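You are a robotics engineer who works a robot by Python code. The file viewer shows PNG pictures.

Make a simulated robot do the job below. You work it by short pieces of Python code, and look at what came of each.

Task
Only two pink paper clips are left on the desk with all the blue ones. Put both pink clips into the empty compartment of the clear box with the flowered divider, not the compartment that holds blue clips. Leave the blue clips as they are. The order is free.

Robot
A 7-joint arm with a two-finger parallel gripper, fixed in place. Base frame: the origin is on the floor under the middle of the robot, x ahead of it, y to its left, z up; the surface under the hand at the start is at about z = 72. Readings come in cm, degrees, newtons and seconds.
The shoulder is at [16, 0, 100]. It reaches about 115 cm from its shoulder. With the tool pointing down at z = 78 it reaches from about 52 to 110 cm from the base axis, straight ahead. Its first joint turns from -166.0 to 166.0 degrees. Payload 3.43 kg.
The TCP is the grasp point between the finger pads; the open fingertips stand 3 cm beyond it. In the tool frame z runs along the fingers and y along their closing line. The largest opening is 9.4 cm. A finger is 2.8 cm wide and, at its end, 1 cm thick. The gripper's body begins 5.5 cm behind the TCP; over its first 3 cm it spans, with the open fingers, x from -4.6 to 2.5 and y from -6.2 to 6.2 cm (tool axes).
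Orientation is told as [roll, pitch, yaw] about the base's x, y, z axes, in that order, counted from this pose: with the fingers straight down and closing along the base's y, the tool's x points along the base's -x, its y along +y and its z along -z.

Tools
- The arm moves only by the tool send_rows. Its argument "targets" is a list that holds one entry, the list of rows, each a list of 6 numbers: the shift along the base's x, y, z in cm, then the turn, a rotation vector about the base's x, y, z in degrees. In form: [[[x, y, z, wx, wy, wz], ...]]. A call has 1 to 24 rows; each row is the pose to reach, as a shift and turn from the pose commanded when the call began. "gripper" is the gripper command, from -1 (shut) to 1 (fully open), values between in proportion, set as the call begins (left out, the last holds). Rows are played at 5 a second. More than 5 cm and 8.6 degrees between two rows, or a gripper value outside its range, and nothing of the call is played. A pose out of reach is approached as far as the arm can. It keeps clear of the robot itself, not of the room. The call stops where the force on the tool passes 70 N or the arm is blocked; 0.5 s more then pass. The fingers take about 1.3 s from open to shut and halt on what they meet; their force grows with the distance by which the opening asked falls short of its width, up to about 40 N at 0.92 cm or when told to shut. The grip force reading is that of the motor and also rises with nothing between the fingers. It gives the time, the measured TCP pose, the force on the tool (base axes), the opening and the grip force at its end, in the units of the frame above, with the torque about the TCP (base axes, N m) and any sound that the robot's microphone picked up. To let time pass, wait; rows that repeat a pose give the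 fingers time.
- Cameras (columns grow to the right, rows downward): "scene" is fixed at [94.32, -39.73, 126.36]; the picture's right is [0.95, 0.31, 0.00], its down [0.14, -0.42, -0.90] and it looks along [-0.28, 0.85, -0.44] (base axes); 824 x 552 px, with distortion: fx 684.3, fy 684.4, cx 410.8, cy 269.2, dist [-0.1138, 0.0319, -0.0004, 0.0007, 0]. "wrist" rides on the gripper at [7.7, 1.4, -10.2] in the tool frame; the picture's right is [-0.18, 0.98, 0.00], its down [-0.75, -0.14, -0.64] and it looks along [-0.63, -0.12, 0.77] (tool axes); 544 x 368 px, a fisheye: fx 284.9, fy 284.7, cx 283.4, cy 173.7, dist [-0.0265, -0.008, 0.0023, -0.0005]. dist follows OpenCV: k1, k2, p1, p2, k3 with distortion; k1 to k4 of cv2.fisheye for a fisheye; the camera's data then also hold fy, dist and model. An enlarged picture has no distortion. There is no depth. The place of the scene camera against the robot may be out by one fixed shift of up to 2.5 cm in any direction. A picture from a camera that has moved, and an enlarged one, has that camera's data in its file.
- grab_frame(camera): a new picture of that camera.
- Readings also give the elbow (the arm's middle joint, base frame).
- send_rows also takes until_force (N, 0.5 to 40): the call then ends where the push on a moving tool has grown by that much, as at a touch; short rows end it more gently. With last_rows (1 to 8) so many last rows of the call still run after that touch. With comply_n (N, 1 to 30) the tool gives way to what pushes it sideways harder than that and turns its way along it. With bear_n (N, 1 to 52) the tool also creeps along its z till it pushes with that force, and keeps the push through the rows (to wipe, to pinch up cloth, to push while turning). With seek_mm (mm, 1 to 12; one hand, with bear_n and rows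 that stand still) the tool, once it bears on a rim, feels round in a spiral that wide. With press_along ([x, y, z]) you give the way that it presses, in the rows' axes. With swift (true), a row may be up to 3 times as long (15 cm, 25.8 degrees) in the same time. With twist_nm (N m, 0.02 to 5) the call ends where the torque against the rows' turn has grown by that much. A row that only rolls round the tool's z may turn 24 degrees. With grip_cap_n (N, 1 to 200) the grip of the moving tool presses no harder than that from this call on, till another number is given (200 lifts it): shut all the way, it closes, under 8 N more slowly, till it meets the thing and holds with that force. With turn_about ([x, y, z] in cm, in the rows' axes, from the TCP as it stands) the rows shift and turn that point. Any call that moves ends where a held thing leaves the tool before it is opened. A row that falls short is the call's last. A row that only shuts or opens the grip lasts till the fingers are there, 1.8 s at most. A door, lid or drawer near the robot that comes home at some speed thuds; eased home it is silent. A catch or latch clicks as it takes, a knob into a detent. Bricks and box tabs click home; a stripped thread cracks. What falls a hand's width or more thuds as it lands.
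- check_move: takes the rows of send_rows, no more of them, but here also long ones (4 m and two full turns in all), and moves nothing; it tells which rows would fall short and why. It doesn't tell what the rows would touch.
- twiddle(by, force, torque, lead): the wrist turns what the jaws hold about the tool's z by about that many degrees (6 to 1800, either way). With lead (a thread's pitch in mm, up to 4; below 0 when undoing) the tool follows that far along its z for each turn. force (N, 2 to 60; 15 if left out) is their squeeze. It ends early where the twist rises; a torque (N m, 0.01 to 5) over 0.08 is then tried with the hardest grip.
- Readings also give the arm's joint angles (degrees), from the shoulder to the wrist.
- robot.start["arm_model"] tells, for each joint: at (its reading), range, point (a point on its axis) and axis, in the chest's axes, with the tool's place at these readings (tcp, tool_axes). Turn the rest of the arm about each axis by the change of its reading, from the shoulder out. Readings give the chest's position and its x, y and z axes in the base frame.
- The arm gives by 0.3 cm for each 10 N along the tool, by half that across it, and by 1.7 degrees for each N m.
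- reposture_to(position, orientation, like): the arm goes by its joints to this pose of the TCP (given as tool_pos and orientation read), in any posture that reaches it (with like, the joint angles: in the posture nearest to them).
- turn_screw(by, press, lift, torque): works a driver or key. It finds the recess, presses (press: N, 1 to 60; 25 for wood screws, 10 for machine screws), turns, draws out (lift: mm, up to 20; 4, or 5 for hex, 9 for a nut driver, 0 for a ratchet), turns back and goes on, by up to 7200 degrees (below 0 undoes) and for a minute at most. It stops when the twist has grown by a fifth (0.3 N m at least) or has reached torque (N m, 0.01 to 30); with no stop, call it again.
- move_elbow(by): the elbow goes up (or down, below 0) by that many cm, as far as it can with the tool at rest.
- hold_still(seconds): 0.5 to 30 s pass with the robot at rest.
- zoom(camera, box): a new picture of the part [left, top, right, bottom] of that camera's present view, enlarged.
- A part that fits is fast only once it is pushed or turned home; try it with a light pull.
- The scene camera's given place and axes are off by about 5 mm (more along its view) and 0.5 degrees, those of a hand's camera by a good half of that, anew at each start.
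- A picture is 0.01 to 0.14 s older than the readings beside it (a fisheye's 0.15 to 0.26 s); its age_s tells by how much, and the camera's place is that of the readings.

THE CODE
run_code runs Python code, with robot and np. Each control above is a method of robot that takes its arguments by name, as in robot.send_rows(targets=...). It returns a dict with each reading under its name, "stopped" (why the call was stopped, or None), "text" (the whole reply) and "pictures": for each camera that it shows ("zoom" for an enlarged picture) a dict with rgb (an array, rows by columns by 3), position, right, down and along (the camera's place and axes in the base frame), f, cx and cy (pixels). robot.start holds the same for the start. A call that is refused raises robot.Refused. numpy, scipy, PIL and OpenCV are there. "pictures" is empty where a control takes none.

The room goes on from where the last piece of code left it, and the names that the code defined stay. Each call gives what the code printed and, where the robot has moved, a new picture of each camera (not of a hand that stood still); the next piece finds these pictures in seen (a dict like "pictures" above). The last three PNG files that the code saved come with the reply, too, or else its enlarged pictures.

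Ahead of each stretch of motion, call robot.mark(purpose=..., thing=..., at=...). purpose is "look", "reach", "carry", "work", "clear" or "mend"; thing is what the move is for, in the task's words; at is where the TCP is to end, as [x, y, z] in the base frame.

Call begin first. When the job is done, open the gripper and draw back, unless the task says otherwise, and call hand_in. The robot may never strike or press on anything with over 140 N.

Request:
begin()

```text
The code runs in /workdir/runs/start0.
time: 0.0
tool_pos: [31.44, 54.05, 106.44]
orientation: [0.1, 0.0, 0.0]
contact_force: [0.0, -0.4, -0.5]
wrist_torque: [0.04, 0.0, 0.02]
grip_width: 9.4
grip_force: 0.0
joint angles: [-71.6, 14.4, 2.9, 108.0, -0.9, 57.6, 74.9]
elbow: [21.09, 15.94, 147.38]
chest position: [16.04, 0.03, 99.85]
chest axes: [[1.0, -0.0002, -0.0004], [0.0002, 1.0, -0.0001], [0.0004, 0.0001, 1.0]]
at 0 s; pictures: scene, wrist
```

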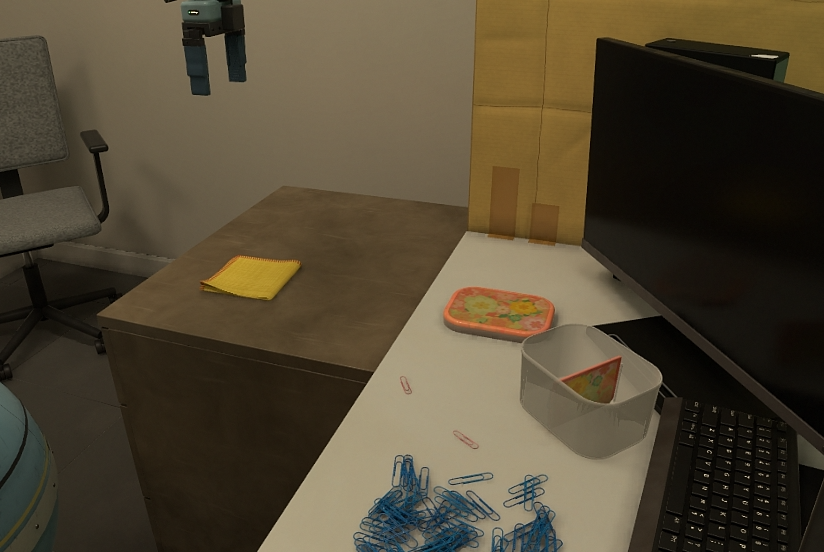

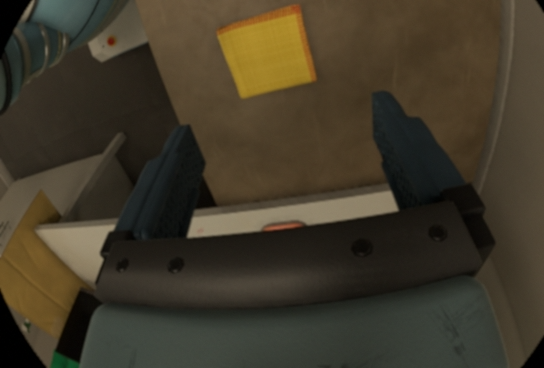

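```python
print(robot.start.keys())
for k,v in robot.start.items():
    if k not in('pictures',): print(k, v)
for c,p in robot.start['pictures'].items():
    print(c,{k:v for k,v in p.items() if k!='rgb'})
z1=robot.zoom(camera='scene',box=[380,360,500,460])
z2=robot.zoom(camera='scene',box=[500,310,690,470])
z3=robot.zoom(camera='scene',box=[330,420,590,552])
print(z1['text'])
print({k:v for k,v in z1['pictures']['zoom'].items() if k!='rgb'}, z1['pictures']['zoom']['rgb'].shape)
```

```text
dict_keys(['stopped', 'text', 'time', 'tool_pos', 'orientation', 'contact_force', 'wrist_torque', 'grip_width', 'grip_force', 'joint angles', 'elbow', 'chest position', 'chest axes', 'pictures', 'arm_model'])
stopped None
text time: 0.0
tool_pos: [31.44, 54.05, 106.44]
orientation: [0.1, 0.0, 0.0]
contact_force: [0.0, -0.4, -0.5]
wrist_torque: [0.04, 0.0, 0.02]
grip_width: 9.4
grip_force: 0.0
joint angles: [-71.6, 14.4, 2.9, 108.0, -0.9, 57.6, 74.9]
elbow: [21.09, 15.94, 147.38]
chest position: [16.04, 0.03, 99.85]
chest axes: [[1.0, -0.0002, -0.0004], [0.0002, 1.0, -0.0001], [0.0004, 0.0001, 1.0]]
time 0.0
tool_pos [31.44, 54.05, 106.44]
orientation [0.1, 0.0, 0.0]
contact_force [0.0, -0.4, -0.5]
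wrist_torque [0.04, 0.0, 0.02]
grip_width 9.4
grip_force 0.0
joint angles [-71.6, 14.4, 2.9, 108.0, -0.9, 57.6, 74.9]
elbow [21.09, 15.94, 147.38]
chest position [16.04, 0.03, 99.85]
chest axes [[1.0, -0.0002, -0.0004], [0.0002, 1.0, -0.0001], [0.0004, 0.0001, 1.0]]
arm_model {'at': [-71.57, 14.45, 2.91, 107.96, -0.86, 57.61, 74.87], 'range': [[-164.0, 164.0], [-84.0, 118.0], [-147.0, 147.0], [2.0, 147.0], [-164.0, 164.0], [-115.0, 115.0], [-172.0, 172.0]], 'point': [[-0.03, -0.01, -15.85], [-0.04, -0.01, 0.15], [1.14, 3.53, 14.63], [4.98, 15.79, 47.33], [8.76, 29.51, 43.38], [15.4, 54.0, 27.29], [15.4, 54.0, 20.29]], 'axis': [[0.0004, 0.0001, -1.0], [-0.9487, 0.3161, -0.0003], [0.0785, 0.2367, 0.9684], [-0.9631, 0.269, 0.0123], [0.2208, 0.8152, -0.5355], [-0.9653, 0.2613, -0.0003], [0.0003, 0.0001, -1.0]], 'slides': [False, False, False, False, False, False, False], 'tcp': [15.4, 54.0, 6.79], 'tool_axes': [[-1.0, 0.0002, -0.0003], [0.0002, 1.0, 0.0001], [0.0003, 0.0001, -1.0]]}
scene {'position': array([ 94.32, -39.73, 126.36]), 'right': array([0.9512, 0.3087, 0.    ]), 'down': array([ 0.1372, -0.4229, -0.8957]), 'along': array([-0.2765,  0.852 , -0.4446]), 'f': 684.3, 'cx': 410.8, 'cy': 269.2, 'fy': 684.4, 'dist': array([-0.1138,  0.0319, -0.0004,  0.0007,  0.    ]), 'model': 'radial', 'age_s': 0.058}
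wrist {'position': array([ 23.7 ,  55.44, 116.64]), 'right': array([0.1852, 0.9827, 0.    ]), 'down': array([ 0.7529, -0.1419,  0.6426]), 'along': array([ 0.6315, -0.119 , -0.7662]), 'f': 284.9, 'cx': 283.4, 'cy': 173.7, 'fy': 284.7, 'dist': array([-0.0265, -0.008 ,  0.0023, -0.0005]), 'model': 'fisheye', 'age_s': 0.185}
5.39 times; it has an f, cx and cy of its own
{'position': array([ 94.32, -39.73, 126.36]), 'right': array([0.9512, 0.3087, 0.    ]), 'down': array([ 0.1372, -0.4229, -0.8957]), 'along': array([-0.2765,  0.852 , -0.4446]), 'f': 3687.8, 'cx': 252.9, 'cy': -490.4, 'age_s': 0.058} (549, 824, 3)
at 0 s; pictures: 002_zoom.png, 003_zoom.png, 004_zoom.png
```

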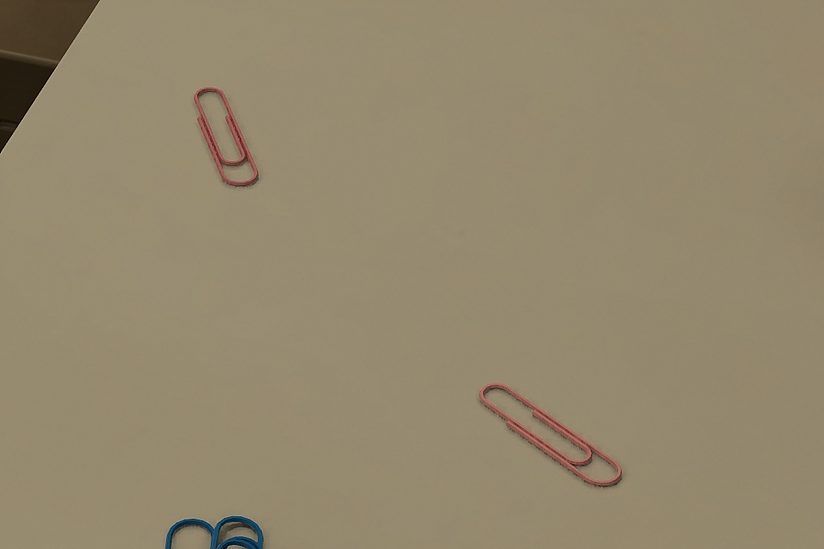

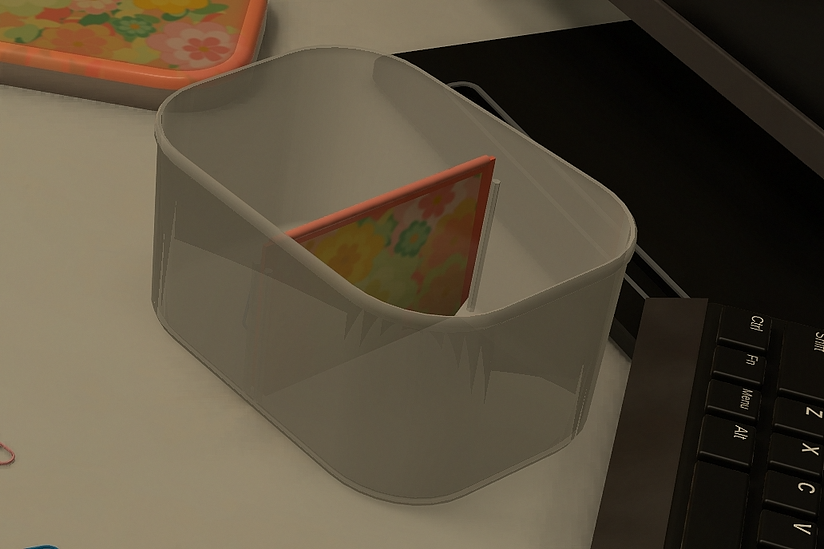

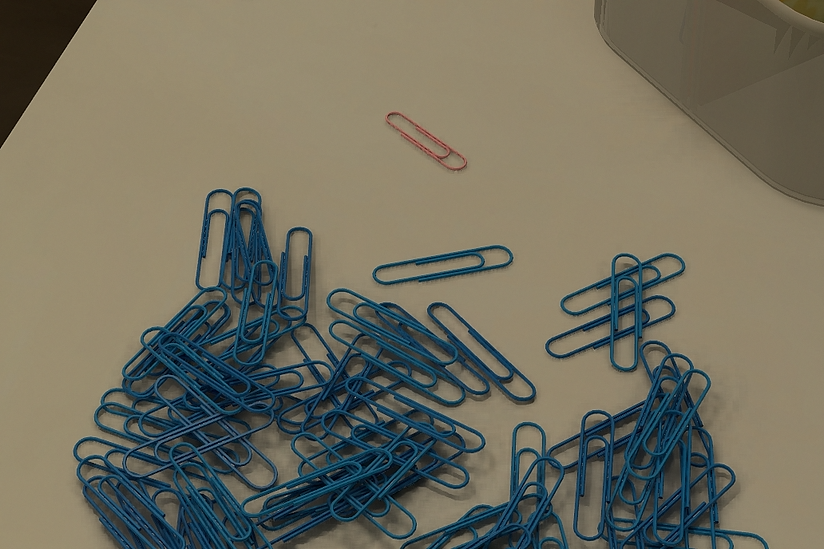

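```python
import cv2
from PIL import Image
from scipy.spatial.transform import Rotation as Rot
def ray(p,u,v):
    K=np.array([[p['f'],0,p['cx']],[0,p.get('fy',p['f']),p['cy']],[0,0,1.]])
    pt=np.array([[[u,v]]],float)
    if p.get('model')=='fisheye': n=cv2.fisheye.undistortPoints(pt,K,np.array(p['dist']))[0,0]
    elif p.get('dist') is not None: n=cv2.undistortPoints(pt,K,np.array(p['dist']))[0,0]
    else: n=[(u-p['cx'])/p['f'],(v-p['cy'])/p['f']]
    d=n[0]*np.array(p['right'])+n[1]*np.array(p['down'])+np.array(p['along'])
    return np.array(p['position'],float),d/np.linalg.norm(d)
def onz(p,u,v,z):
    o,d=ray(p,u,v); return o+d*(z-o[2])/d[2]
def proj(p,X):
    X=np.atleast_2d(np.array(X,float))-np.array(p['position'])
    c=np.stack([X@np.array(p['right']),X@np.array(p['down']),X@np.array(p['along'])],1)
    K=np.array([[p['f'],0,p['cx']],[0,p.get('fy',p['f']),p['cy']],[0,0,1.]])
    if p.get('model')=='fisheye': return cv2.fisheye.projectPoints(c[None],np.zeros(3),np.zeros(3),K,np.array(p['dist']))[0].reshape(-1,2)
    return cv2.projectPoints(c,np.zeros(3),np.zeros(3),K,np.array(p['dist']) if p.get('dist') is not None else np.zeros(5))[0].reshape(-1,2)
def tri(rays):
    A=np.zeros((3,3));b=np.zeros(3)
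    for o,d in rays:
        M=np.eye(3)-np.outer(d,d);A+=M;b+=M@o
    X=np.linalg.solve(A,b)
    return X,[float(np.linalg.norm(np.cross(X-o,d))) for o,d in rays]
np.set_printoptions(precision=2,suppress=True)
Z1=z1['pictures']['zoom'];Z2=z2['pictures']['zoom'];Z3=z3['pictures']['zoom']
S0=robot.start['pictures']['scene'];W0=robot.start['pictures']['wrist']
for z in (72,74,76):
    print('z',z)
    for a,b in (((205,88),(245,185)),((483,387),(618,482))):
        A=onz(Z1,*a,z);B=onz(Z1,*b,z);d=B-A
        print(A,B,(A+B)/2,np.linalg.norm(d),np.degrees(np.arctan2(d[1],d[0])))
    print('box bottom',[onz(Z2,*q,z) for q in ((155,310),(340,480),(420,505),(570,440))])
    print('desk edge',[onz(S0,*q,z) for q in ((467,232),(370,381),(260,550))])
    print('wrist desk edge',[onz(W0,*q,z) for q in ((215,215),(385,191))])
    print('monitor', onz(S0,660,317,z))
print('cab',[onz(S0,*q,72) for q in ((283,186),(98,315),(374,372),(467,207))])
print('cloth s',[onz(S0,*q,72.5) for q in ((237,256),(300,261),(272,298),(202,283))])
print('cloth w',[onz(W0,*q,72.5) for q in ((299,5),(316,80),(241,98),(217,31))])
zz=robot.zoom(camera='wrist',box=[170,170,410,260])
zz2=robot.zoom(camera='scene',box=[150,0,290,110])
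zz3=robot.zoom(camera='scene',box=[520,200,824,420])
```

```text
z 72
[69.48 32.89 72.  ] [71.69 29.39 72.  ] [70.58 31.14 72.  ] 4.141520343132248 -57.82762771096386
[79.07 23.96 72.  ] [82.65 21.84 72.  ] [80.86 22.9  72.  ] 4.163448703158245 -30.71187350251634
box bottom [array([85.94, 32.  , 72.  ]), array([93.71, 24.48, 72.  ]), array([96.45, 24.06, 72.  ]), array([101.3 ,  29.13,  72.  ])]
desk edge [array([66.06, 83.91, 72.  ]), array([65.74, 30.5 , 72.  ]), array([65.61,  0.25, 72.  ])]
wrist desk edge [array([70.2 , 29.93, 72.  ]), array([69.8 , 70.21, 72.  ])]
monitor [103.39  60.41  72.  ]
z 74
[70.4  30.22 74.  ] [72.52 26.85 74.  ] [71.46 28.53 74.  ] 3.9891465262399577 -57.827627710964
[79.63 21.62 74.  ] [83.08 19.57 74.  ] [81.36 20.6  74.  ] 4.010268103336386 -30.711873502516493
box bottom [array([86.25, 29.36, 74.  ]), array([93.73, 22.12, 74.  ]), array([96.37, 21.71, 74.  ]), array([101.04,  26.59,  74.  ])]
desk edge [array([67.1 , 79.36, 74.  ]), array([66.79, 27.92, 74.  ]), array([66.67, -1.23, 74.  ])]
wrist desk edge [array([68.12, 31.07, 74.  ]), array([67.73, 69.55, 74.  ])]
monitor [103.06  56.72  74.  ]
z 76
[71.31 27.55 76.  ] [73.35 24.3  76.  ] [72.33 25.93 76.  ] 3.836772709347687 -57.827627710964094
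[80.19 19.28 76.  ] [83.51 17.31 76.  ] [81.85 18.29 76.  ] 3.857087503514523 -30.71187350251657
box bottom [array([86.56, 26.72, 76.  ]), array([93.75, 19.76, 76.  ]), array([96.29, 19.37, 76.  ]), array([100.79,  24.06,  76.  ])]
desk edge [array([68.14, 74.81, 76.  ]), array([67.84, 25.34, 76.  ]), array([67.72, -2.7 , 76.  ])]
wrist desk edge [array([66.03, 32.21, 76.  ]), array([65.67, 68.89, 76.  ])]
monitor [102.73  53.04  76.  ]
cab [array([17.75, 97.46, 72.  ]), array([17.74, 33.11, 72.  ]), array([65.51, 32.64, 72.  ]), array([62.77, 97.4 , 72.  ])]
cloth s [array([28.43, 58.76, 72.5 ]), array([40.6 , 60.45, 72.5 ]), array([42.45, 46.35, 72.5 ]), array([28.32, 47.31, 72.5 ])]
cloth w [array([28.41, 56.91, 72.5 ]), array([41.33, 57.56, 72.5 ]), array([42.23, 44.61, 72.5 ]), array([29.83, 43.83, 72.5 ])]
at 0 s; pictures: 005_zoom.png, 006_zoom.png, 007_zoom.png
```

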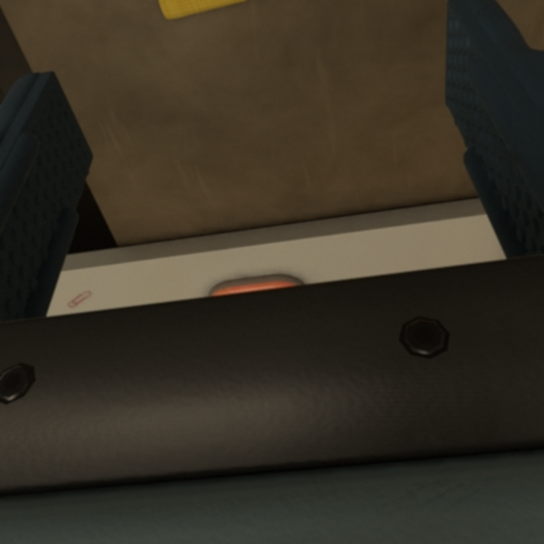

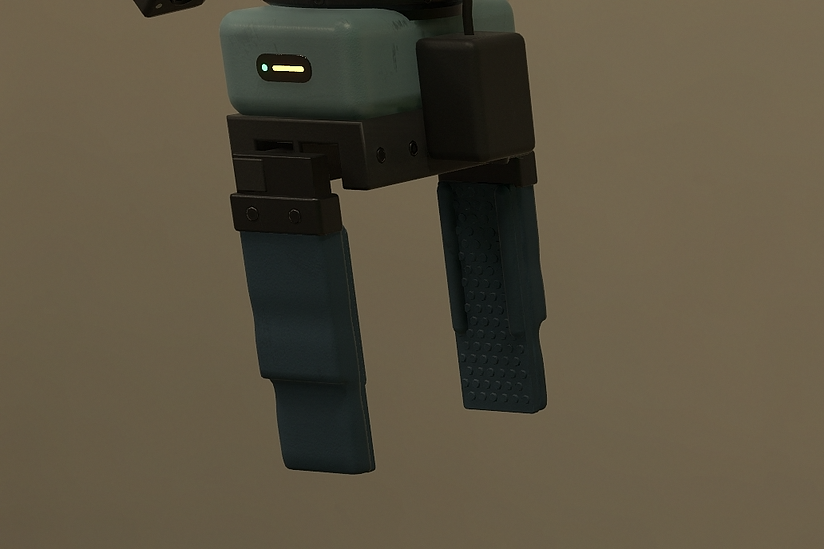

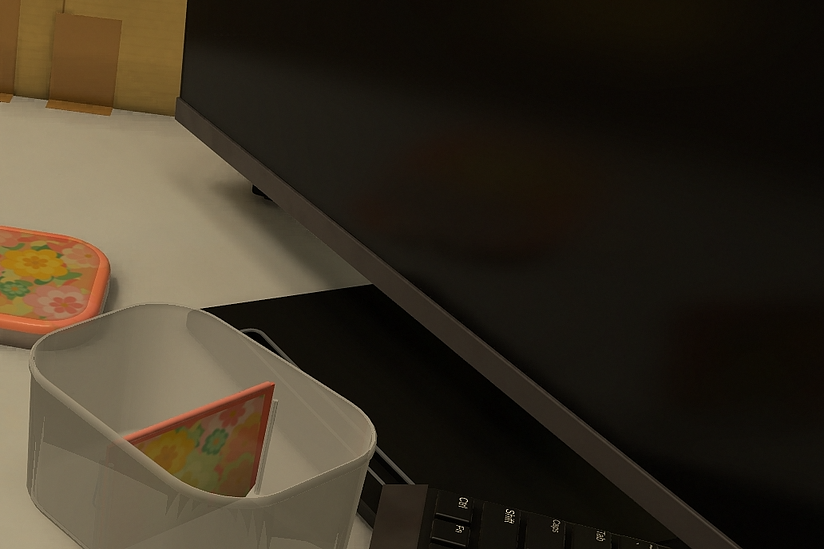

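```python
ZW=zz['pictures']['zoom'];ZF=zz2['pictures']['zoom']
print(tri([ray(ZW,79.5,299),ray(Z1,225,137)]))
tcp=np.array(robot.start['tool_pos'])
for sx in (-1.4,1.4):
  for sy in (-5.7,-4.7,4.7,5.7):
    print(sx,sy,proj(ZF,tcp+[sx,sy,-3]), proj(W0,tcp+[sx,sy,-3]), proj(ZW,tcp+[sx,sy,-3]))
for z in (80,84,88): print(z,[onz(S0,*q,z) for q in ((583,247),(660,317),(823,457))])
```

```text
(array([71.95, 26.42, 75.36]), [0.2561880604099487, 0.25618806040994546])
-1.4 -5.7 [[274.11 507.28]] [[179.62 125.31]] [[29.75 72.39]]
-1.4 -4.7 [[292.23 500.77]] [[195.4 121.7]] [[66.39 66.  ]]
-1.4 4.7 [[449.08 444.46]] [[369.48  92.51]] [[441.92   0.49]]
-1.4 5.7 [[464.45 438.94]] [[387.54  90.59]] [[485.5   -7.12]]
1.4 -5.7 [[349.31 513.28]] [[196.64 163.92]] [[ 71.51 156.66]]
1.4 -4.7 [[366.94 506.68]] [[211.53 161.37]] [[104.56 151.55]]
1.4 4.7 [[519.5  449.55]] [[370.69 137.18]] [[439.98  99.69]]
1.4 5.7 [[534.44 443.95]] [[387.18 134.99]] [[478.53  93.73]]
80 [array([89.86, 65.63, 80.  ]), array([102.06,  45.67,  80.  ]), array([118.32,  21.31,  80.  ])]
84 [array([90.24, 56.54, 84.  ]), array([101.39,  38.3 ,  84.  ]), array([116.25,  16.05,  84.  ])]
88 [array([90.63, 47.45, 88.  ]), array([100.72,  30.93,  88.  ]), array([114.18,  10.78,  88.  ])]
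at 0 s; pictures: none, as the robot has not moved
```

```python
last=robot.start
def Rof(o): return Rot.from_euler('xyz',o,degrees=True)
def rows_to(pos,ori,n=None,via=None,frm=None,vmax=3.6,wmax=6.0):
    frm=frm or last
    p0=np.array(frm['tool_pos']);R0=Rof(frm['orientation'])
    w=(Rof(ori)*R0.inv()).as_rotvec(degrees=True)
    pts=[p0]+[np.array(v,float) for v in (via or [])]+[np.array(pos,float)]
    def bez(t):
        q=list(pts)
        while len(q)>1:q=[(1-t)*a+t*b for a,b in zip(q[:-1],q[1:])]
        return q[0]
    ts=np.linspace(0,1,400);C=np.array([bez(t) for t in ts]);s=np.r_[0,np.cumsum(np.linalg.norm(np.diff(C,axis=0),axis=1))]
    L=s[-1]
    if n is None:n=int(min(24,max(3,np.ceil(max(L/vmax,np.linalg.norm(w)/wmax)*1.5))))
    rows=[]
    for i in range(1,n+1):
        t=i/n;u=3*t*t-2*t**3
        p=bez(np.interp(u*L,s,ts)) if L>1e-6 else p0
        rows.append([float(x) for x in np.r_[p-p0,w*u]])
    return rows
def go(rows,**kw):
    global last
    last=robot.send_rows(targets=[rows],**kw);print(last['text']);return last
def gval(w): return w/9.4*2-1
tgt=[71.5,27.2,89.0]
rows=rows_to(tgt,[0,0,-57.8],via=[[62,33,102]])
print(len(rows),robot.check_move(targets=[rows])['text'])
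robot.mark(purpose='reach',thing='first pink paper clip',at=[71.5,27.2,77.7])
r=go(rows,gripper=gval(3.0))
```

```text
22 every row is in reach
time: 5.6
tool_pos: [71.57, 27.13, 89.08]
orientation: [0.0, 0.1, -57.9]
contact_force: [-0.6, 0.1, 0.0]
wrist_torque: [0.01, 0.0, 0.04]
grip_width: 3.01
grip_force: 0.1
joint angles: [-38.8, 32.2, -16.6, 107.7, 13.2, 41.9, 72.6]
elbow: [39.97, 17.67, 139.85]
joints allow a turn about the tool's z of: [140.0, -310.0]
chest position: [16.06, 0.03, 99.84]
chest axes: [[1.0, -0.0001, -0.0006], [0.0001, 1.0, 0.0], [0.0006, 0.0, 1.0]]
at 6 s; pictures: scene, wrist
```

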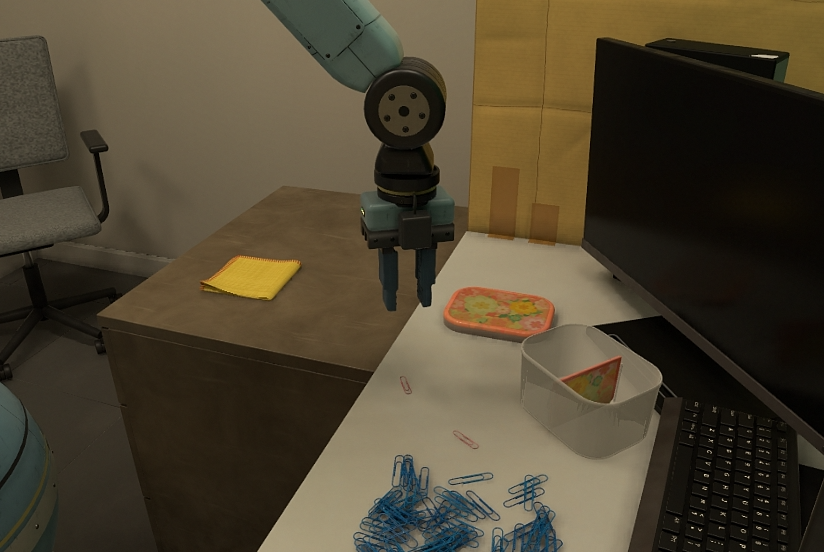

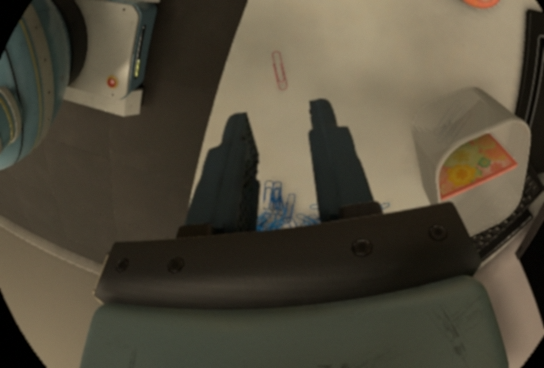

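```python
S1=seen['scene'];W1=seen['wrist'];P1=dict(last)
A1=robot.zoom(camera='wrist',box=[220,35,340,155])['pictures']['zoom']
B1=robot.zoom(camera='wrist',box=[400,80,544,240])['pictures']['zoom']
C1=robot.zoom(camera='scene',box=[340,270,480,400])['pictures']['zoom']
for p in (A1,B1,C1):print({k:v for k,v in p.items() if k!='rgb'})
```

```text
{'position': array([68.53, 34.51, 99.48]), 'right': array([ 0.93,  0.37, -0.  ]), 'down': array([ 0.28, -0.71,  0.64]), 'along': array([ 0.23, -0.6 , -0.77]), 'f': 1135.2, 'cx': 287.5, 'cy': 618.5, 'age_s': 0.19}
{'position': array([68.53, 34.51, 99.48]), 'right': array([ 0.93,  0.37, -0.  ]), 'down': array([ 0.28, -0.71,  0.64]), 'along': array([ 0.23, -0.6 , -0.77]), 'f': 519.9, 'cx': -227.1, 'cy': 316.1, 'age_s': 0.19}
{'position': array([ 94.32, -39.73, 126.36]), 'right': array([0.95, 0.31, 0.  ]), 'down': array([ 0.14, -0.42, -0.9 ]), 'along': array([-0.28,  0.85, -0.44]), 'f': 2875.5, 'cx': 415.4, 'cy': -3.5, 'age_s': 0.063}
at 6 s; pictures: 011_zoom.png, 012_zoom.png, 013_zoom.png
```

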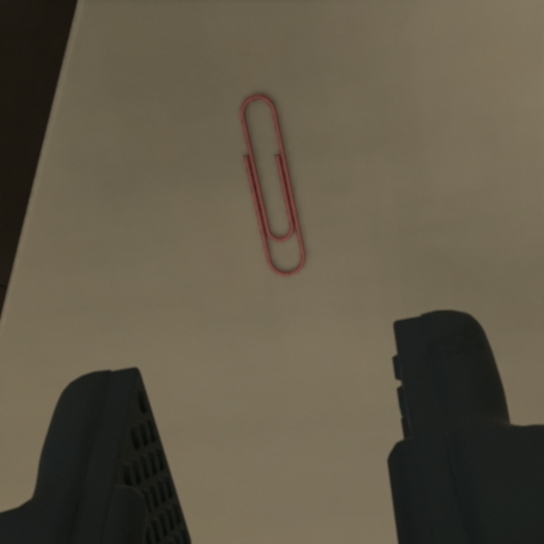

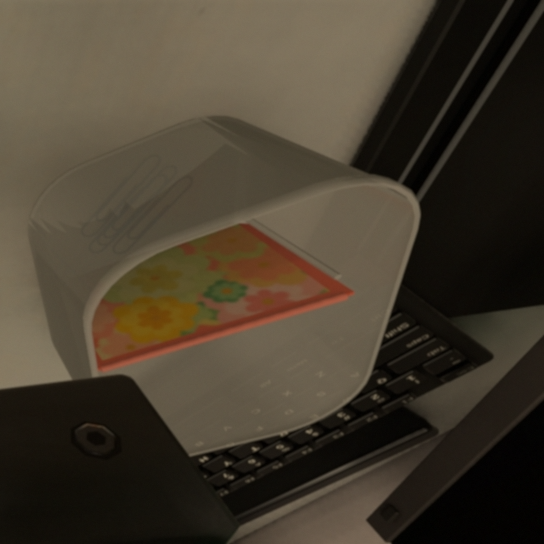

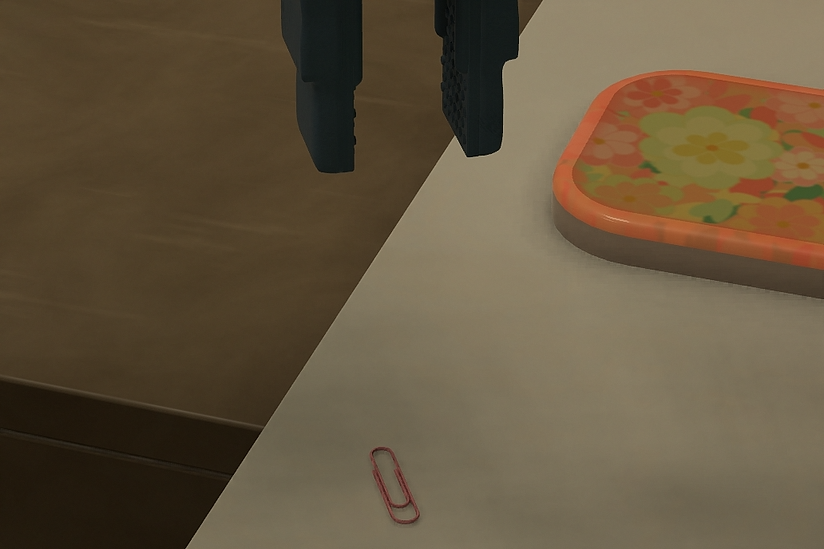

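```python
def toolpt(st,v): # v in hand-aligned frame (as at yaw 0: base axes)
    return np.array(st['tool_pos'])+Rof(st['orientation']).apply(v)
for sx in (-1.4,1.4):
  for sy in (-1.5,1.5):
    X=toolpt(P1,[sx,sy,-3]);print(sx,sy,proj(A1,X),proj(C1,X))
print('w-w',tri([ray(ZW,79.5,299),ray(A1,272,185)]))
print('w-s',tri([ray(Z1,225,137),ray(A1,272,185)]))
# scene shift from fingertips
obs=[(ZF,(376,470),toolpt(robot.start,[1.4,-4.7,-3])),(ZF,(533,413),toolpt(robot.start,[1.4,4.7,-3])),(ZF,(464,408),toolpt(robot.start,[-1.4,4.7,-3])),
(C1,(354,171),toolpt(P1,[1.4,-1.5,-3])),(C1,(467,157),toolpt(P1,[1.4,1.5,-3]))]
for p,uv,X in obs:
    o,d=ray(p,*uv);e=(X-o)-d*((X-o)@d);print(e)
sh,res=tri([(X-ray(p,*uv)[0],ray(p,*uv)[1]) for p,uv,X in obs]);print('shift',sh,res)
def sray(p,u,v):
    o,d=ray(p,u,v);return o+sh,d
print('w-s',tri([sray(Z1,225,137),ray(A1,272,185)]))
for z in (74,74.5,75,75.5):
    A=onz(A1,256,94,z);B=onz(A1,290,275,z);d=B-A
    print(z,(A+B)/2,np.linalg.norm(d),np.degrees(np.arctan2(d[1],d[0])))
```

```text
-1.4 -1.5 [[163.48 363.26]] [[317.36 144.98]]
-1.4 1.5 [[393.9  323.74]] [[419.29 132.49]]
1.4 -1.5 [[212.12 536.25]] [[339.04 193.27]]
1.4 1.5 [[418.34 504.86]] [[443.87 180.  ]]
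w-w (array([71.18, 26.73, 75.76]), [0.09051729949528775, 0.09051729949529033])
w-s (array([71.64, 26.77, 75.22]), [0.39583765525759, 0.39583765525759756])
[-0.23 -0.42 -1.11]
[-0.39 -0.49 -1.17]
[-0.43 -0.53 -1.17]
[-0.3  -0.43 -0.53]
[-0.52 -0.49 -0.56]
shift [-0.89  0.55 -1.31] [0.03688645638158342, 0.14015192047323816, 0.2102261794254809, 0.26506752747674095, 0.11452307405490159]
w-s (array([71.39, 26.48, 74.64]), [0.05877736497093934, 0.05877736497095978])
74 [71.47 26.18 74.  ] 4.0352984141295964 -58.119078135278855
74.5 [71.41 26.35 74.5 ] 3.956112809456725 -58.11907813527882
75 [71.36 26.51 75.  ] 3.8769272047838528 -58.11907813527878
75.5 [71.3  26.67 75.5 ] 3.7977416001109736 -58.11907813527893
at 6 s; pictures: none, as the robot has not moved
```

```python
robot.mark(purpose='reach',thing='first pink paper clip',at=[71.6,26.4,77.7])
r=go(rows_to([71.58,26.45,79.7],[0,0,-58.0],n=6),gripper=gval(2.2))
A2=robot.zoom(camera='wrist',box=[220,60,340,180])['pictures']['zoom']
C2=robot.zoom(camera='scene',box=[345,330,465,420])['pictures']['zoom']
P2=dict(last)
```

```text
time: 7.2
tool_pos: [71.53, 26.56, 79.8]
orientation: [0.0, 0.1, -57.9]
contact_force: [0.1, -0.7, 0.6]
wrist_torque: [-0.01, 0.01, -0.01]
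grip_width: 2.23
grip_force: 0.0
joint angles: [-35.9, 39.9, -13.5, 109.4, 16.3, 32.6, 69.5]
elbow: [45.05, 19.79, 135.58]
joints allow a turn about the tool's z of: [140.0, -310.0]
chest position: [16.06, 0.03, 99.84]
chest axes: [[1.0, -0.0001, -0.0006], [0.0001, 1.0, 0.0], [0.0006, 0.0, 1.0]]
at 7 s; pictures: scene, wrist, 015_zoom.png, 016_zoom.png
```

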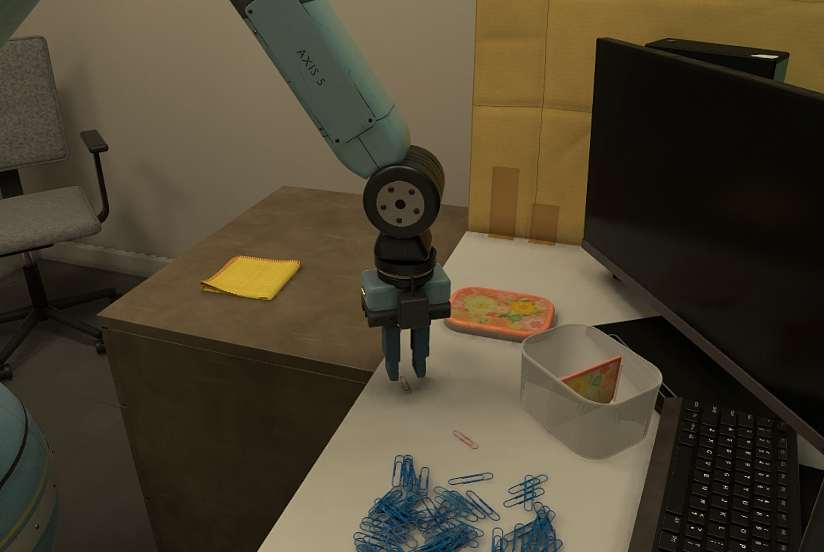

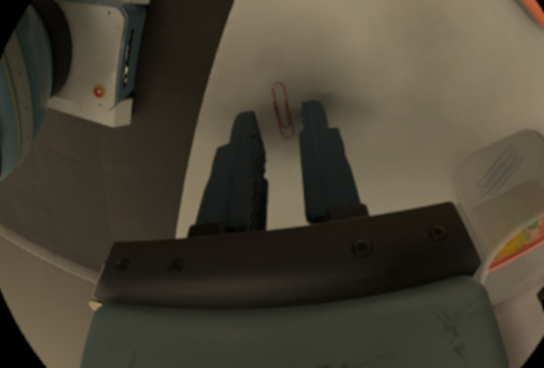

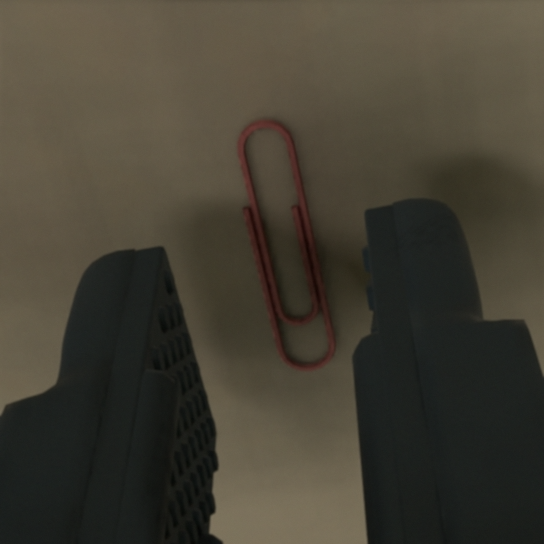

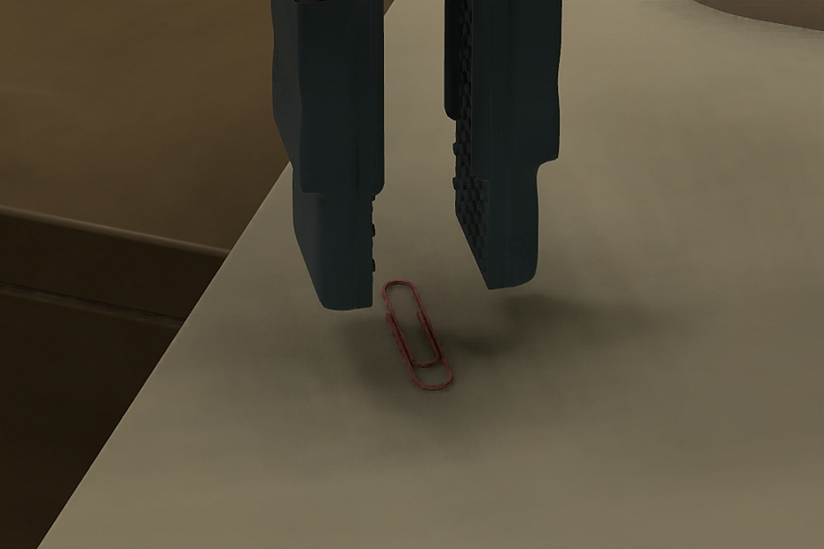

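```python
print(tri([ray(A1,256,94),ray(A2,263,120)]),tri([ray(A1,290,275),ray(A2,311,371)]))
for sx in (-1.4,1.4):
  for sy in (-1.28,1.28):
    X=toolpt(P2,[sx,sy,-3]);print(sx,sy,proj(A2,X),proj(C2,X-sh))
def loc(st,X): return Rof(st['orientation']).inv().apply(np.array(X)-np.array(st['tool_pos']))
print('tips',[loc(P2,onz(A2,*q,76.8)) for q in ((163,246),(365,210))])
for z in (74.5,75,75.5):
    A=onz(A2,263,120,z);B=onz(A2,311,371,z);d=B-A
    print(z,(A+B)/2,loc(P2,(A+B)/2),np.linalg.norm(d),np.degrees(np.arctan2(d[1],d[0])))
print(tri([sray(C2,396,280),ray(A2,263,120)]),tri([sray(C2,438,390),ray(A2,311,371)]))
B2=robot.zoom(camera='wrist',box=[440,120,544,260])['pictures']['zoom']
```

```text
(array([70.35, 28.45, 75.99]), [0.09635105277189426, 0.09635105277187797]) (array([72.35, 25.16, 75.66]), [0.07773450969576445, 0.0777345096957857])
-1.4 -1.28 [[163.29 231.25]] [[343.74 216.82]]
-1.4 1.28 [[373.04 194.84]] [[465.07 199.48]]
1.4 -1.28 [[214.68 417.64]] [[375.07 295.16]]
1.4 1.28 [[402.09 388.82]] [[499.76 276.77]]
tips [array([-1.21, -1.33, -3.  ]), array([-1.22,  1.16, -3.  ])]
74.5 [71.67 26.22 74.5 ] [ 0.37 -0.06 -5.3 ] 4.016981916072616 -58.58521820870489
75 [71.57 26.46 75.  ] [ 0.11 -0.02 -4.8 ] 3.8882324956856746 -58.585218208704894
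75.5 [71.48 26.7  75.5 ] [-0.14  0.03 -4.3 ] 3.75948307529873 -58.58521820870489
(array([70.54, 28.02, 74.78]), [0.04664857962862805, 0.046648579628650516]) (array([72.57, 24.68, 74.83]), [0.06284429895380925, 0.0628442989537954])
at 7 s; pictures: 018_zoom.png
```

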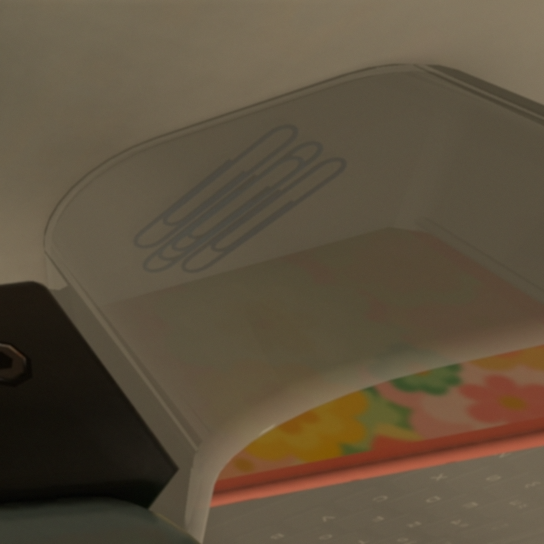

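```python
dzs=[-0.4,-0.75,-1.0]+list(-1.0-0.12*np.arange(1,15))
rows=[[0.08*min(1,(i+1)/3),-0.08*min(1,(i+1)/3),float(d),0,0,0] for i,d in enumerate(dzs)]
r=go(rows,until_force=3)
print(r['stopped'])
A3=robot.zoom(camera='wrist',box=[220,70,340,190])['pictures']['zoom']
C3=robot.zoom(camera='scene',box=[345,340,465,420])['pictures']['zoom']
```

```text
time: 10.1
tool_pos: [71.74, 26.41, 77.99]
orientation: [0.0, 0.1, -57.9]
contact_force: [-1.2, 0.1, 1.1]
wrist_torque: [0.02, -0.01, -0.03]
grip_width: 2.23
grip_force: 0.0
joint angles: [-35.3, 41.6, -12.9, 109.3, 16.9, 30.9, 68.9]
elbow: [46.03, 20.2, 134.64]
joints allow a turn about the tool's z of: [140.0, -310.0]
chest position: [16.06, 0.03, 99.84]
chest axes: [[1.0, 0.0, -0.0006], [0.0, 1.0, 0.0], [0.0006, 0.0, 1.0]]
stopped in row 12: the force on the tool changed by as much as was asked; the commanded pose now lies on the row's line, as far along as the tool got
stopped in row 12: the force on the tool changed by as much as was asked; the commanded pose now lies on the row's line, as far along as the tool got
at 10 s; pictures: scene, wrist, 020_zoom.png, 021_zoom.png
```

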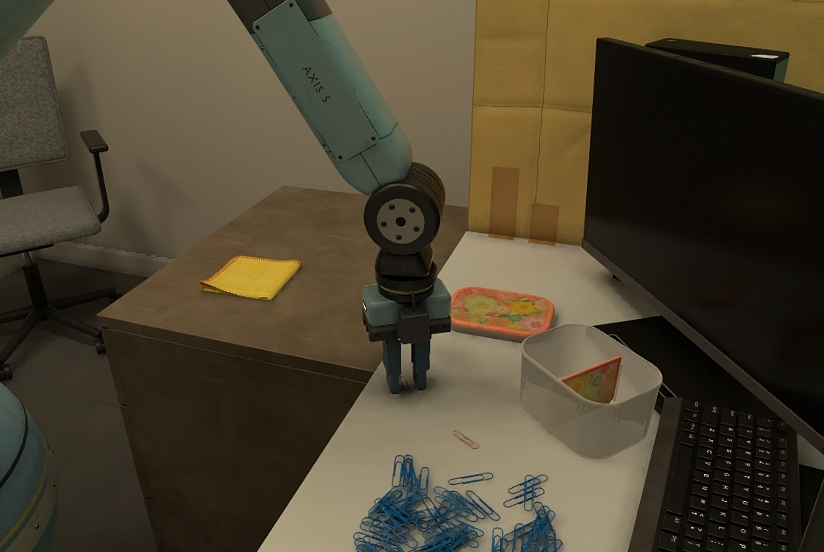

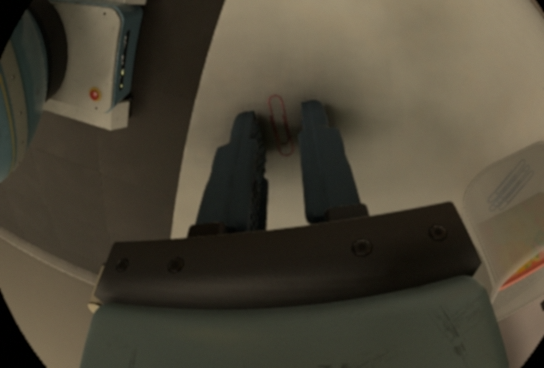

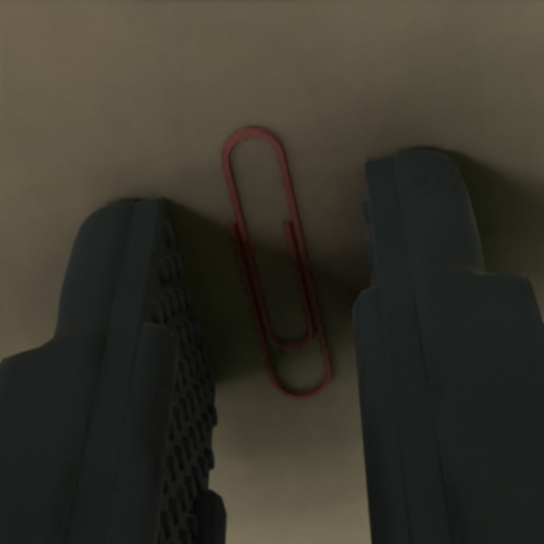

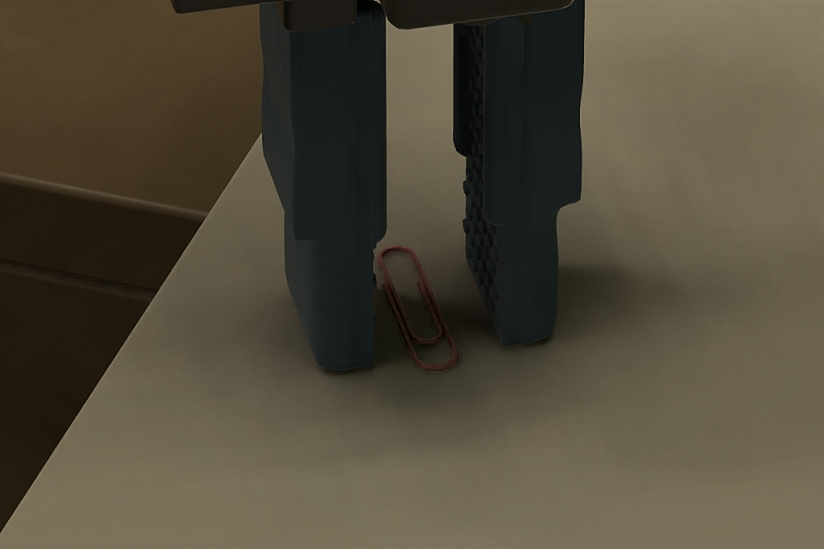

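```python
r=go([[0,0,0,0,0,0]],gripper=-1,grip_cap_n=10)
A4=robot.zoom(camera='wrist',box=[220,70,340,190])['pictures']['zoom']
C4=robot.zoom(camera='scene',box=[345,340,465,420])['pictures']['zoom']
```

```text
time: 11.7
tool_pos: [71.67, 26.41, 78.03]
orientation: [0.1, 0.0, -57.7]
contact_force: [0.6, -0.5, 0.9]
mean force: [-0.1, 0.15, 1.48]
wrist_torque: [0.01, -0.05, 0.02]
grip_width: 0.77
grip_force: 15.2
joint angles: [-35.3, 41.6, -12.9, 109.4, 16.8, 30.9, 68.9]
elbow: [46.03, 20.2, 134.64]
joints allow a turn about the tool's z of: [140.0, -310.0]
chest position: [16.06, 0.03, 99.84]
chest axes: [[1.0, 0.0, -0.0006], [0.0, 1.0, 0.0], [0.0006, 0.0, 1.0]]
at 12 s; pictures: scene, wrist, 024_zoom.png, 025_zoom.png
```

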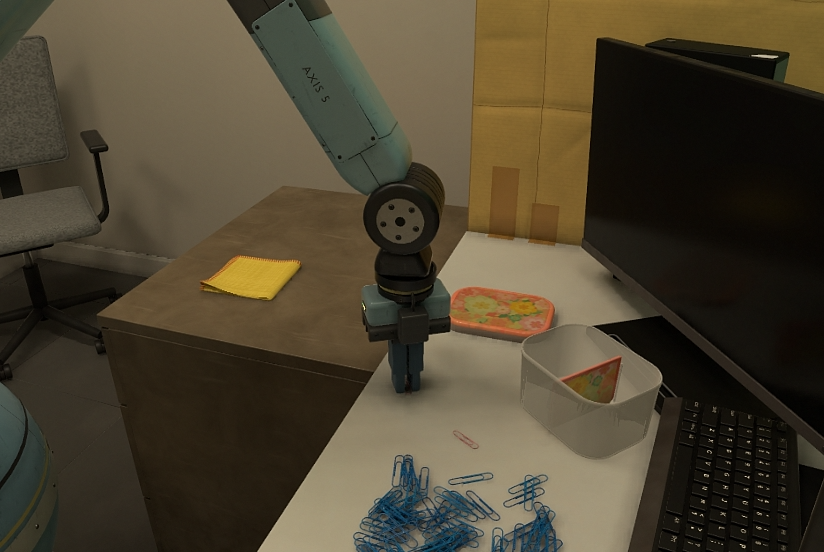

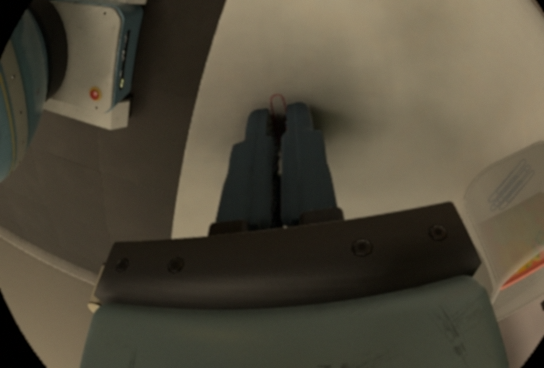

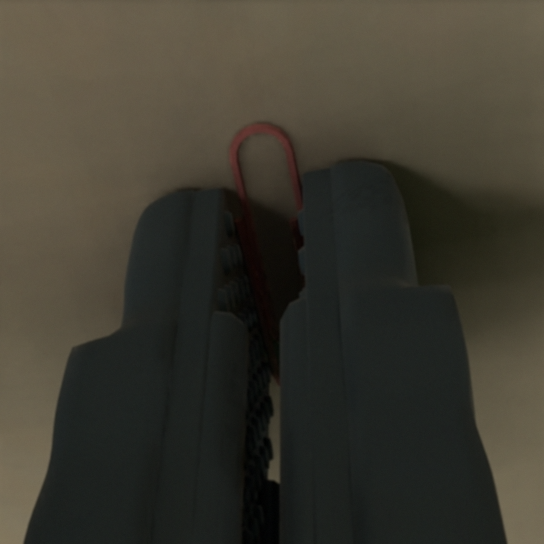

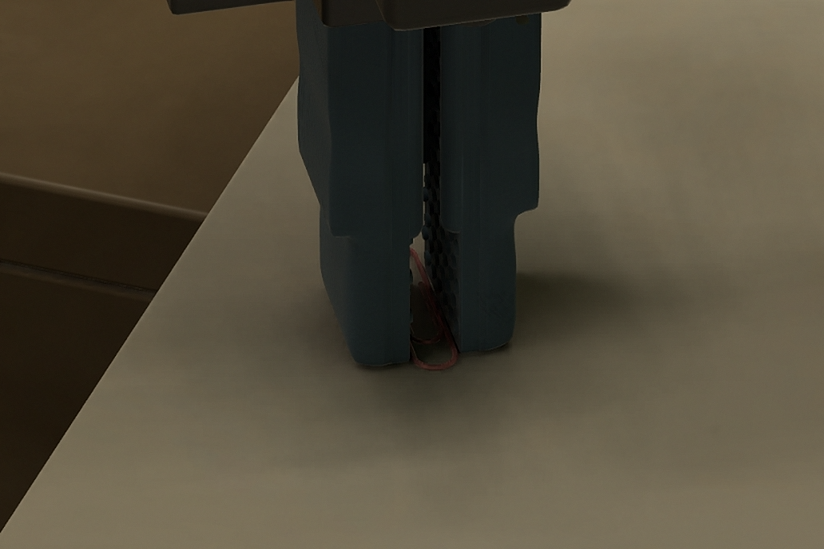

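```python
P4=dict(last)
c1=(onz(A2,263,120,75.05)+onz(A2,311,371,75.05))/2+Rof(P2['orientation']).apply([0,0.08,0])
print('clip1',c1)
obs2=obs+[(Z1,(225,137),c1)]*3+[(C4,(411,362),toolpt(P4,[1.25,-0.5,-3])),(C4,(461,351),toolpt(P4,[1.25,0.5,-3]))]
sh,res=tri([(X-ray(p,*uv)[0],ray(p,*uv)[1]) for p,uv,X in obs2]);print('shift',sh,np.array(res))
def sonz(p,u,v,z):
    o,d=sray(p,u,v);return o+d*(z-o[2])/d[2]
print('clip1 by scene',sonz(Z1,225,137,75.05))
print('clip2',sonz(Z1,483,387,75.05),sonz(Z1,618,482,75.05),sonz(Z1,550.5,434.5,75.05))
print('divider top far corner',tri([sray(Z2,494,157),ray(B1,352,293)]))
print('rail top',tri([sray(Z2,498,181),ray(B1,340,277)]))
print('keyboard corner',tri([sray(ZF if False else zz3['pictures']['zoom'],258,192),ray(B1,390,515)]))
rimS=[(157,125),(170,95),(230,70),(300,48),(345,46),(400,58),(500,118),(600,182),(635,225),(625,265),(560,294),(480,320),(420,320),(365,298),(290,243),(200,178),(165,150)]
rimW=[(90,320),(110,275),(160,243),(240,215),(330,183),(380,180),(415,205),(402,270),(375,350),(350,395),(300,422),(200,448)]
for z in (82,83,84,85):
    print(z);print(np.array([sonz(Z2,*q,z)[:2] for q in rimS]).T);print(np.array([onz(B1,*q,z)[:2] for q in rimW]).T)
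print('bottom',np.array([sonz(Z2,*q,75.1)[:2] for q in ((153,305),(165,332),(250,405),(340,482),(420,505),(470,492),(570,442))]).T)
```

```text
clip1 [71.63 26.53 75.05]
shift [-0.97  0.96 -1.34] [0.19 0.29 0.37 0.18 0.08 0.16 0.16 0.16 0.16 0.17]
clip1 by scene [71.56 26.33 75.05]
clip2 [79.33 19.79 75.05] [82.62 17.83 75.05] [81.01 18.79 75.05]
divider top far corner (array([96.39, 30.95, 81.56]), [0.24840934100172837, 0.2484093410017197])
rail top (array([96.65, 31.15, 80.5 ]), [0.24681829709713848, 0.2468182970971359])
keyboard corner (array([93.7 , 27.62, 91.58]), [1.2506244980206809, 1.2506244980206844])
82
[[ 85.03  85.13  86.91  89.14  90.69  92.68  96.31  99.63 100.72 100.4
   98.48  96.2   94.46  92.77  90.23  86.94  85.55]
 [ 28.31  30.38  32.73  35.06  35.72  35.47  32.44  29.41  27.2   24.84
   22.65  20.56  20.    20.59  22.76  25.53  26.84]]
[[ 86.94  85.93  86.6   88.4   90.25  91.8   94.06  96.79 100.51 102.62
  102.36  99.4 ]
 [ 25.88  28.08  29.99  32.03  34.15  34.88  34.71  32.65  29.29  26.8
   24.41  20.81]]
83
[[ 85.22  85.32  87.06  89.24  90.76  92.7   96.24  99.49 100.55 100.24
   98.36  96.13  94.44  92.79  90.31  87.09  85.73]
 [ 26.75  28.77  31.07  33.35  33.99  33.75  30.78  27.82  25.66  23.36
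   21.23  19.18  18.63  19.21  21.33  24.04  25.32]]
[[ 85.88  84.94  85.56  87.26  89.01  90.47  92.6   95.17  98.68 100.67
  100.42  97.63]
 [ 26.37  28.45  30.25  32.17  34.17  34.86  34.7   32.75  29.59  27.24
   24.99  21.59]]
84
[[ 85.41  85.52  87.21  89.33  90.82  92.71  96.17  99.34 100.38 100.07
   98.24  96.06  94.41  92.8   90.38  87.24  85.91]
 [ 25.19  27.17  29.4   31.63  32.25  32.02  29.13  26.24  24.13  21.88
   19.8   17.8   17.27  17.83  19.9   22.54  23.79]]
[[84.83 83.94 84.53 86.13 87.76 89.14 91.14 93.56 96.85 98.72 98.49 95.87]
 [26.86 28.82 30.51 32.31 34.19 34.84 34.69 32.86 29.89 27.68 25.57 22.37]]
85
[[ 85.61  85.71  87.36  89.43  90.88  92.73  96.1   99.2  100.21  99.91
   98.12  96.    94.38  92.81  90.45  87.39  86.09]
 [ 23.63  25.56  27.74  29.91  30.52  30.3   27.47  24.65  22.6   20.4
   18.37  16.42  15.9   16.45  18.47  21.05  22.27]]
[[83.78 82.94 83.5  84.99 86.52 87.81 89.68 91.94 95.02 96.77 96.55 94.1 ]
 [27.36 29.19 30.77 32.45 34.21 34.82 34.68 32.97 30.19 28.12 26.14 23.16]]
bottom [[85.54 86.2  89.56 92.8  95.31 96.78 99.76]
 [27.37 25.98 22.99 20.11 19.81 20.91 24.37]]
at 12 s; pictures: none, as the robot has not moved
```

```python
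ZM=zz3['pictures']['zoom']
for z in (80,82,84,86,88):
    a,b=sonz(ZM,176,120,z),sonz(ZM,692,549,z);c,d=onz(B1,367,520,z),onz(B1,544,328,z)
    u=(b-a)/np.linalg.norm(b-a);n=np.array([u[1],-u[0],0])
    print(z,a,b,c,d,'off',(c-a)@n,(d-a)@n,'dist to drop',(np.array([95.7,24.7,z])-a)@n)
for z in (112,115,118,120): print(z,sonz(S0,598,39,z),sonz(S0,823,95,z))
rows=rows_to([95.7,24.7,89],[0,0,-42],via=[[71.67,26.41,91],[78,26,90]])
print(np.array(rows)[:,:3]+last['tool_pos']);print(robot.check_move(targets=[rows+[[24,-1.7,1,0,0,15.7]]])['text'])
```

```text
80 [88.85 63.27 80.  ] [113.72  25.51  80.  ] [121.52  17.35  80.  ] [110.37  32.77  80.  ] off -2.028544709983395 -1.1962254593019614 dist to drop 15.495449958072966
82 [89.05 58.74 82.  ] [112.81  22.66  82.  ] [116.08  19.11  82.  ] [106.07  32.95  82.  ] off -0.779644317202713 -0.032778788357150354 dist to drop 13.169394922757414
84 [89.25 54.21 84.  ] [111.91  19.8   84.  ] [110.64  20.87  84.  ] [101.78  33.13  84.  ] off 0.4692560755779745 1.13066788258766 dist to drop 10.84333988744187
86 [89.45 49.67 86.  ] [111.    16.95  86.  ] [105.2   22.63  86.  ] [97.48 33.31 86.  ] off 1.7181564683586596 2.294114553532469 dist to drop 8.51728485212632
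88 [89.65 45.14 88.  ] [110.1   14.09  88.  ] [99.76 24.4  88.  ] [93.19 33.49 88.  ] off 2.967056861139339 3.4575612244772773 dist to drop 6.191229816810766
112 [ 87.83  64.12 112.  ] [111.48  34.53 112.  ]
115 [ 89.11  40.42 115.  ] [107.31  17.64 115.  ]
118 [ 90.38  16.72 118.  ] [103.13   0.76 118.  ]
120 [ 91.22   0.92 120.  ] [100.35 -10.5  120.  ]
[[71.67 26.41 78.49]
 [71.71 26.41 79.79]
 [71.9  26.39 81.77]
 [72.47 26.36 84.25]
 [73.92 26.26 86.81]
 [76.59 26.07 88.59]
 [79.87 25.84 89.34]
 [83.24 25.6  89.53]
 [86.47 25.37 89.49]
 [89.43 25.16 89.36]
 [91.96 24.97 89.22]
 [93.95 24.83 89.1 ]
 [95.24 24.73 89.03]
 [95.7  24.7  89.  ]]
every row is in reach
at 12 s; pictures: scene, wrist
```

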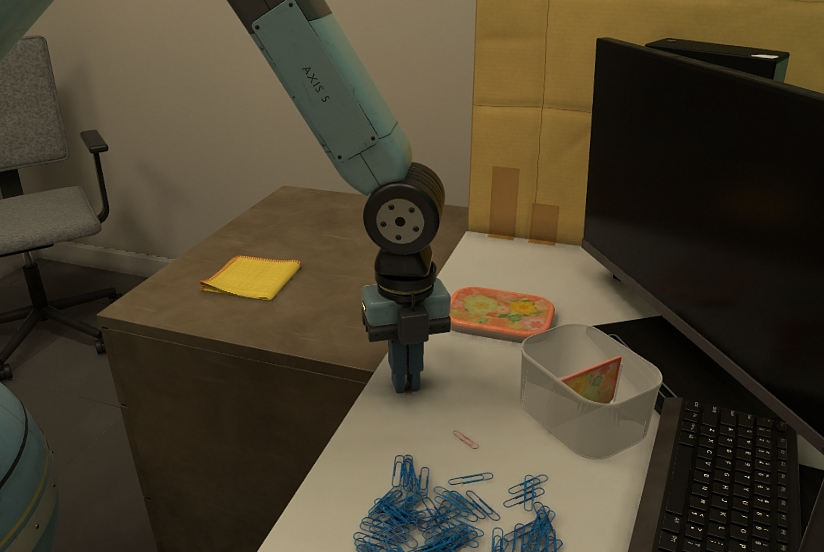

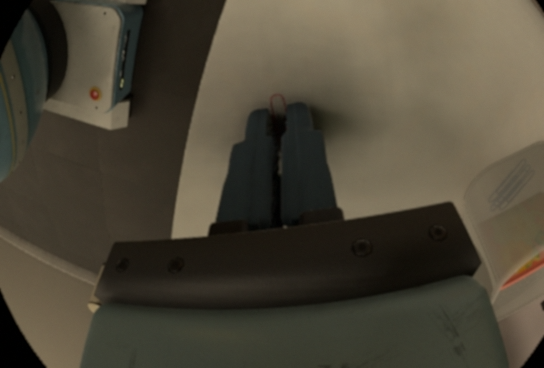

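```python
robot.mark(purpose='carry',thing='first pink paper clip',at=[95.5,24.4,79.0])
rows=rows_to([95.5,24.4,88.0],[0,0,-42],via=[[71.67,26.41,91],[79,23.5,90]],n=18)
r=go(rows)
P5=dict(last)
A5=robot.zoom(camera='wrist',box=[160,0,400,220])['pictures']['zoom']
C5=robot.zoom(camera='scene',box=[500,290,700,470])['pictures']['zoom']
```

```text
time: 15.7
tool_pos: [95.45, 24.46, 87.93]
orientation: [-0.3, 0.0, -42.2]
contact_force: [0.7, 0.1, -0.7]
wrist_torque: [-0.02, 0.03, 0.0]
grip_width: 0.77
grip_force: 14.8
joint angles: [-23.1, 53.6, -11.7, 65.9, 10.6, 61.7, 53.3]
elbow: [55.52, 15.97, 126.23]
joints allow a turn about the tool's z of: [140.0, -260.0]
chest position: [16.08, 0.03, 99.84]
chest axes: [[1.0, 0.0, -0.0008], [0.0, 1.0, 0.0], [0.0008, 0.0, 1.0]]
at 16 s; pictures: scene, wrist, 030_zoom.png, 031_zoom.png
```

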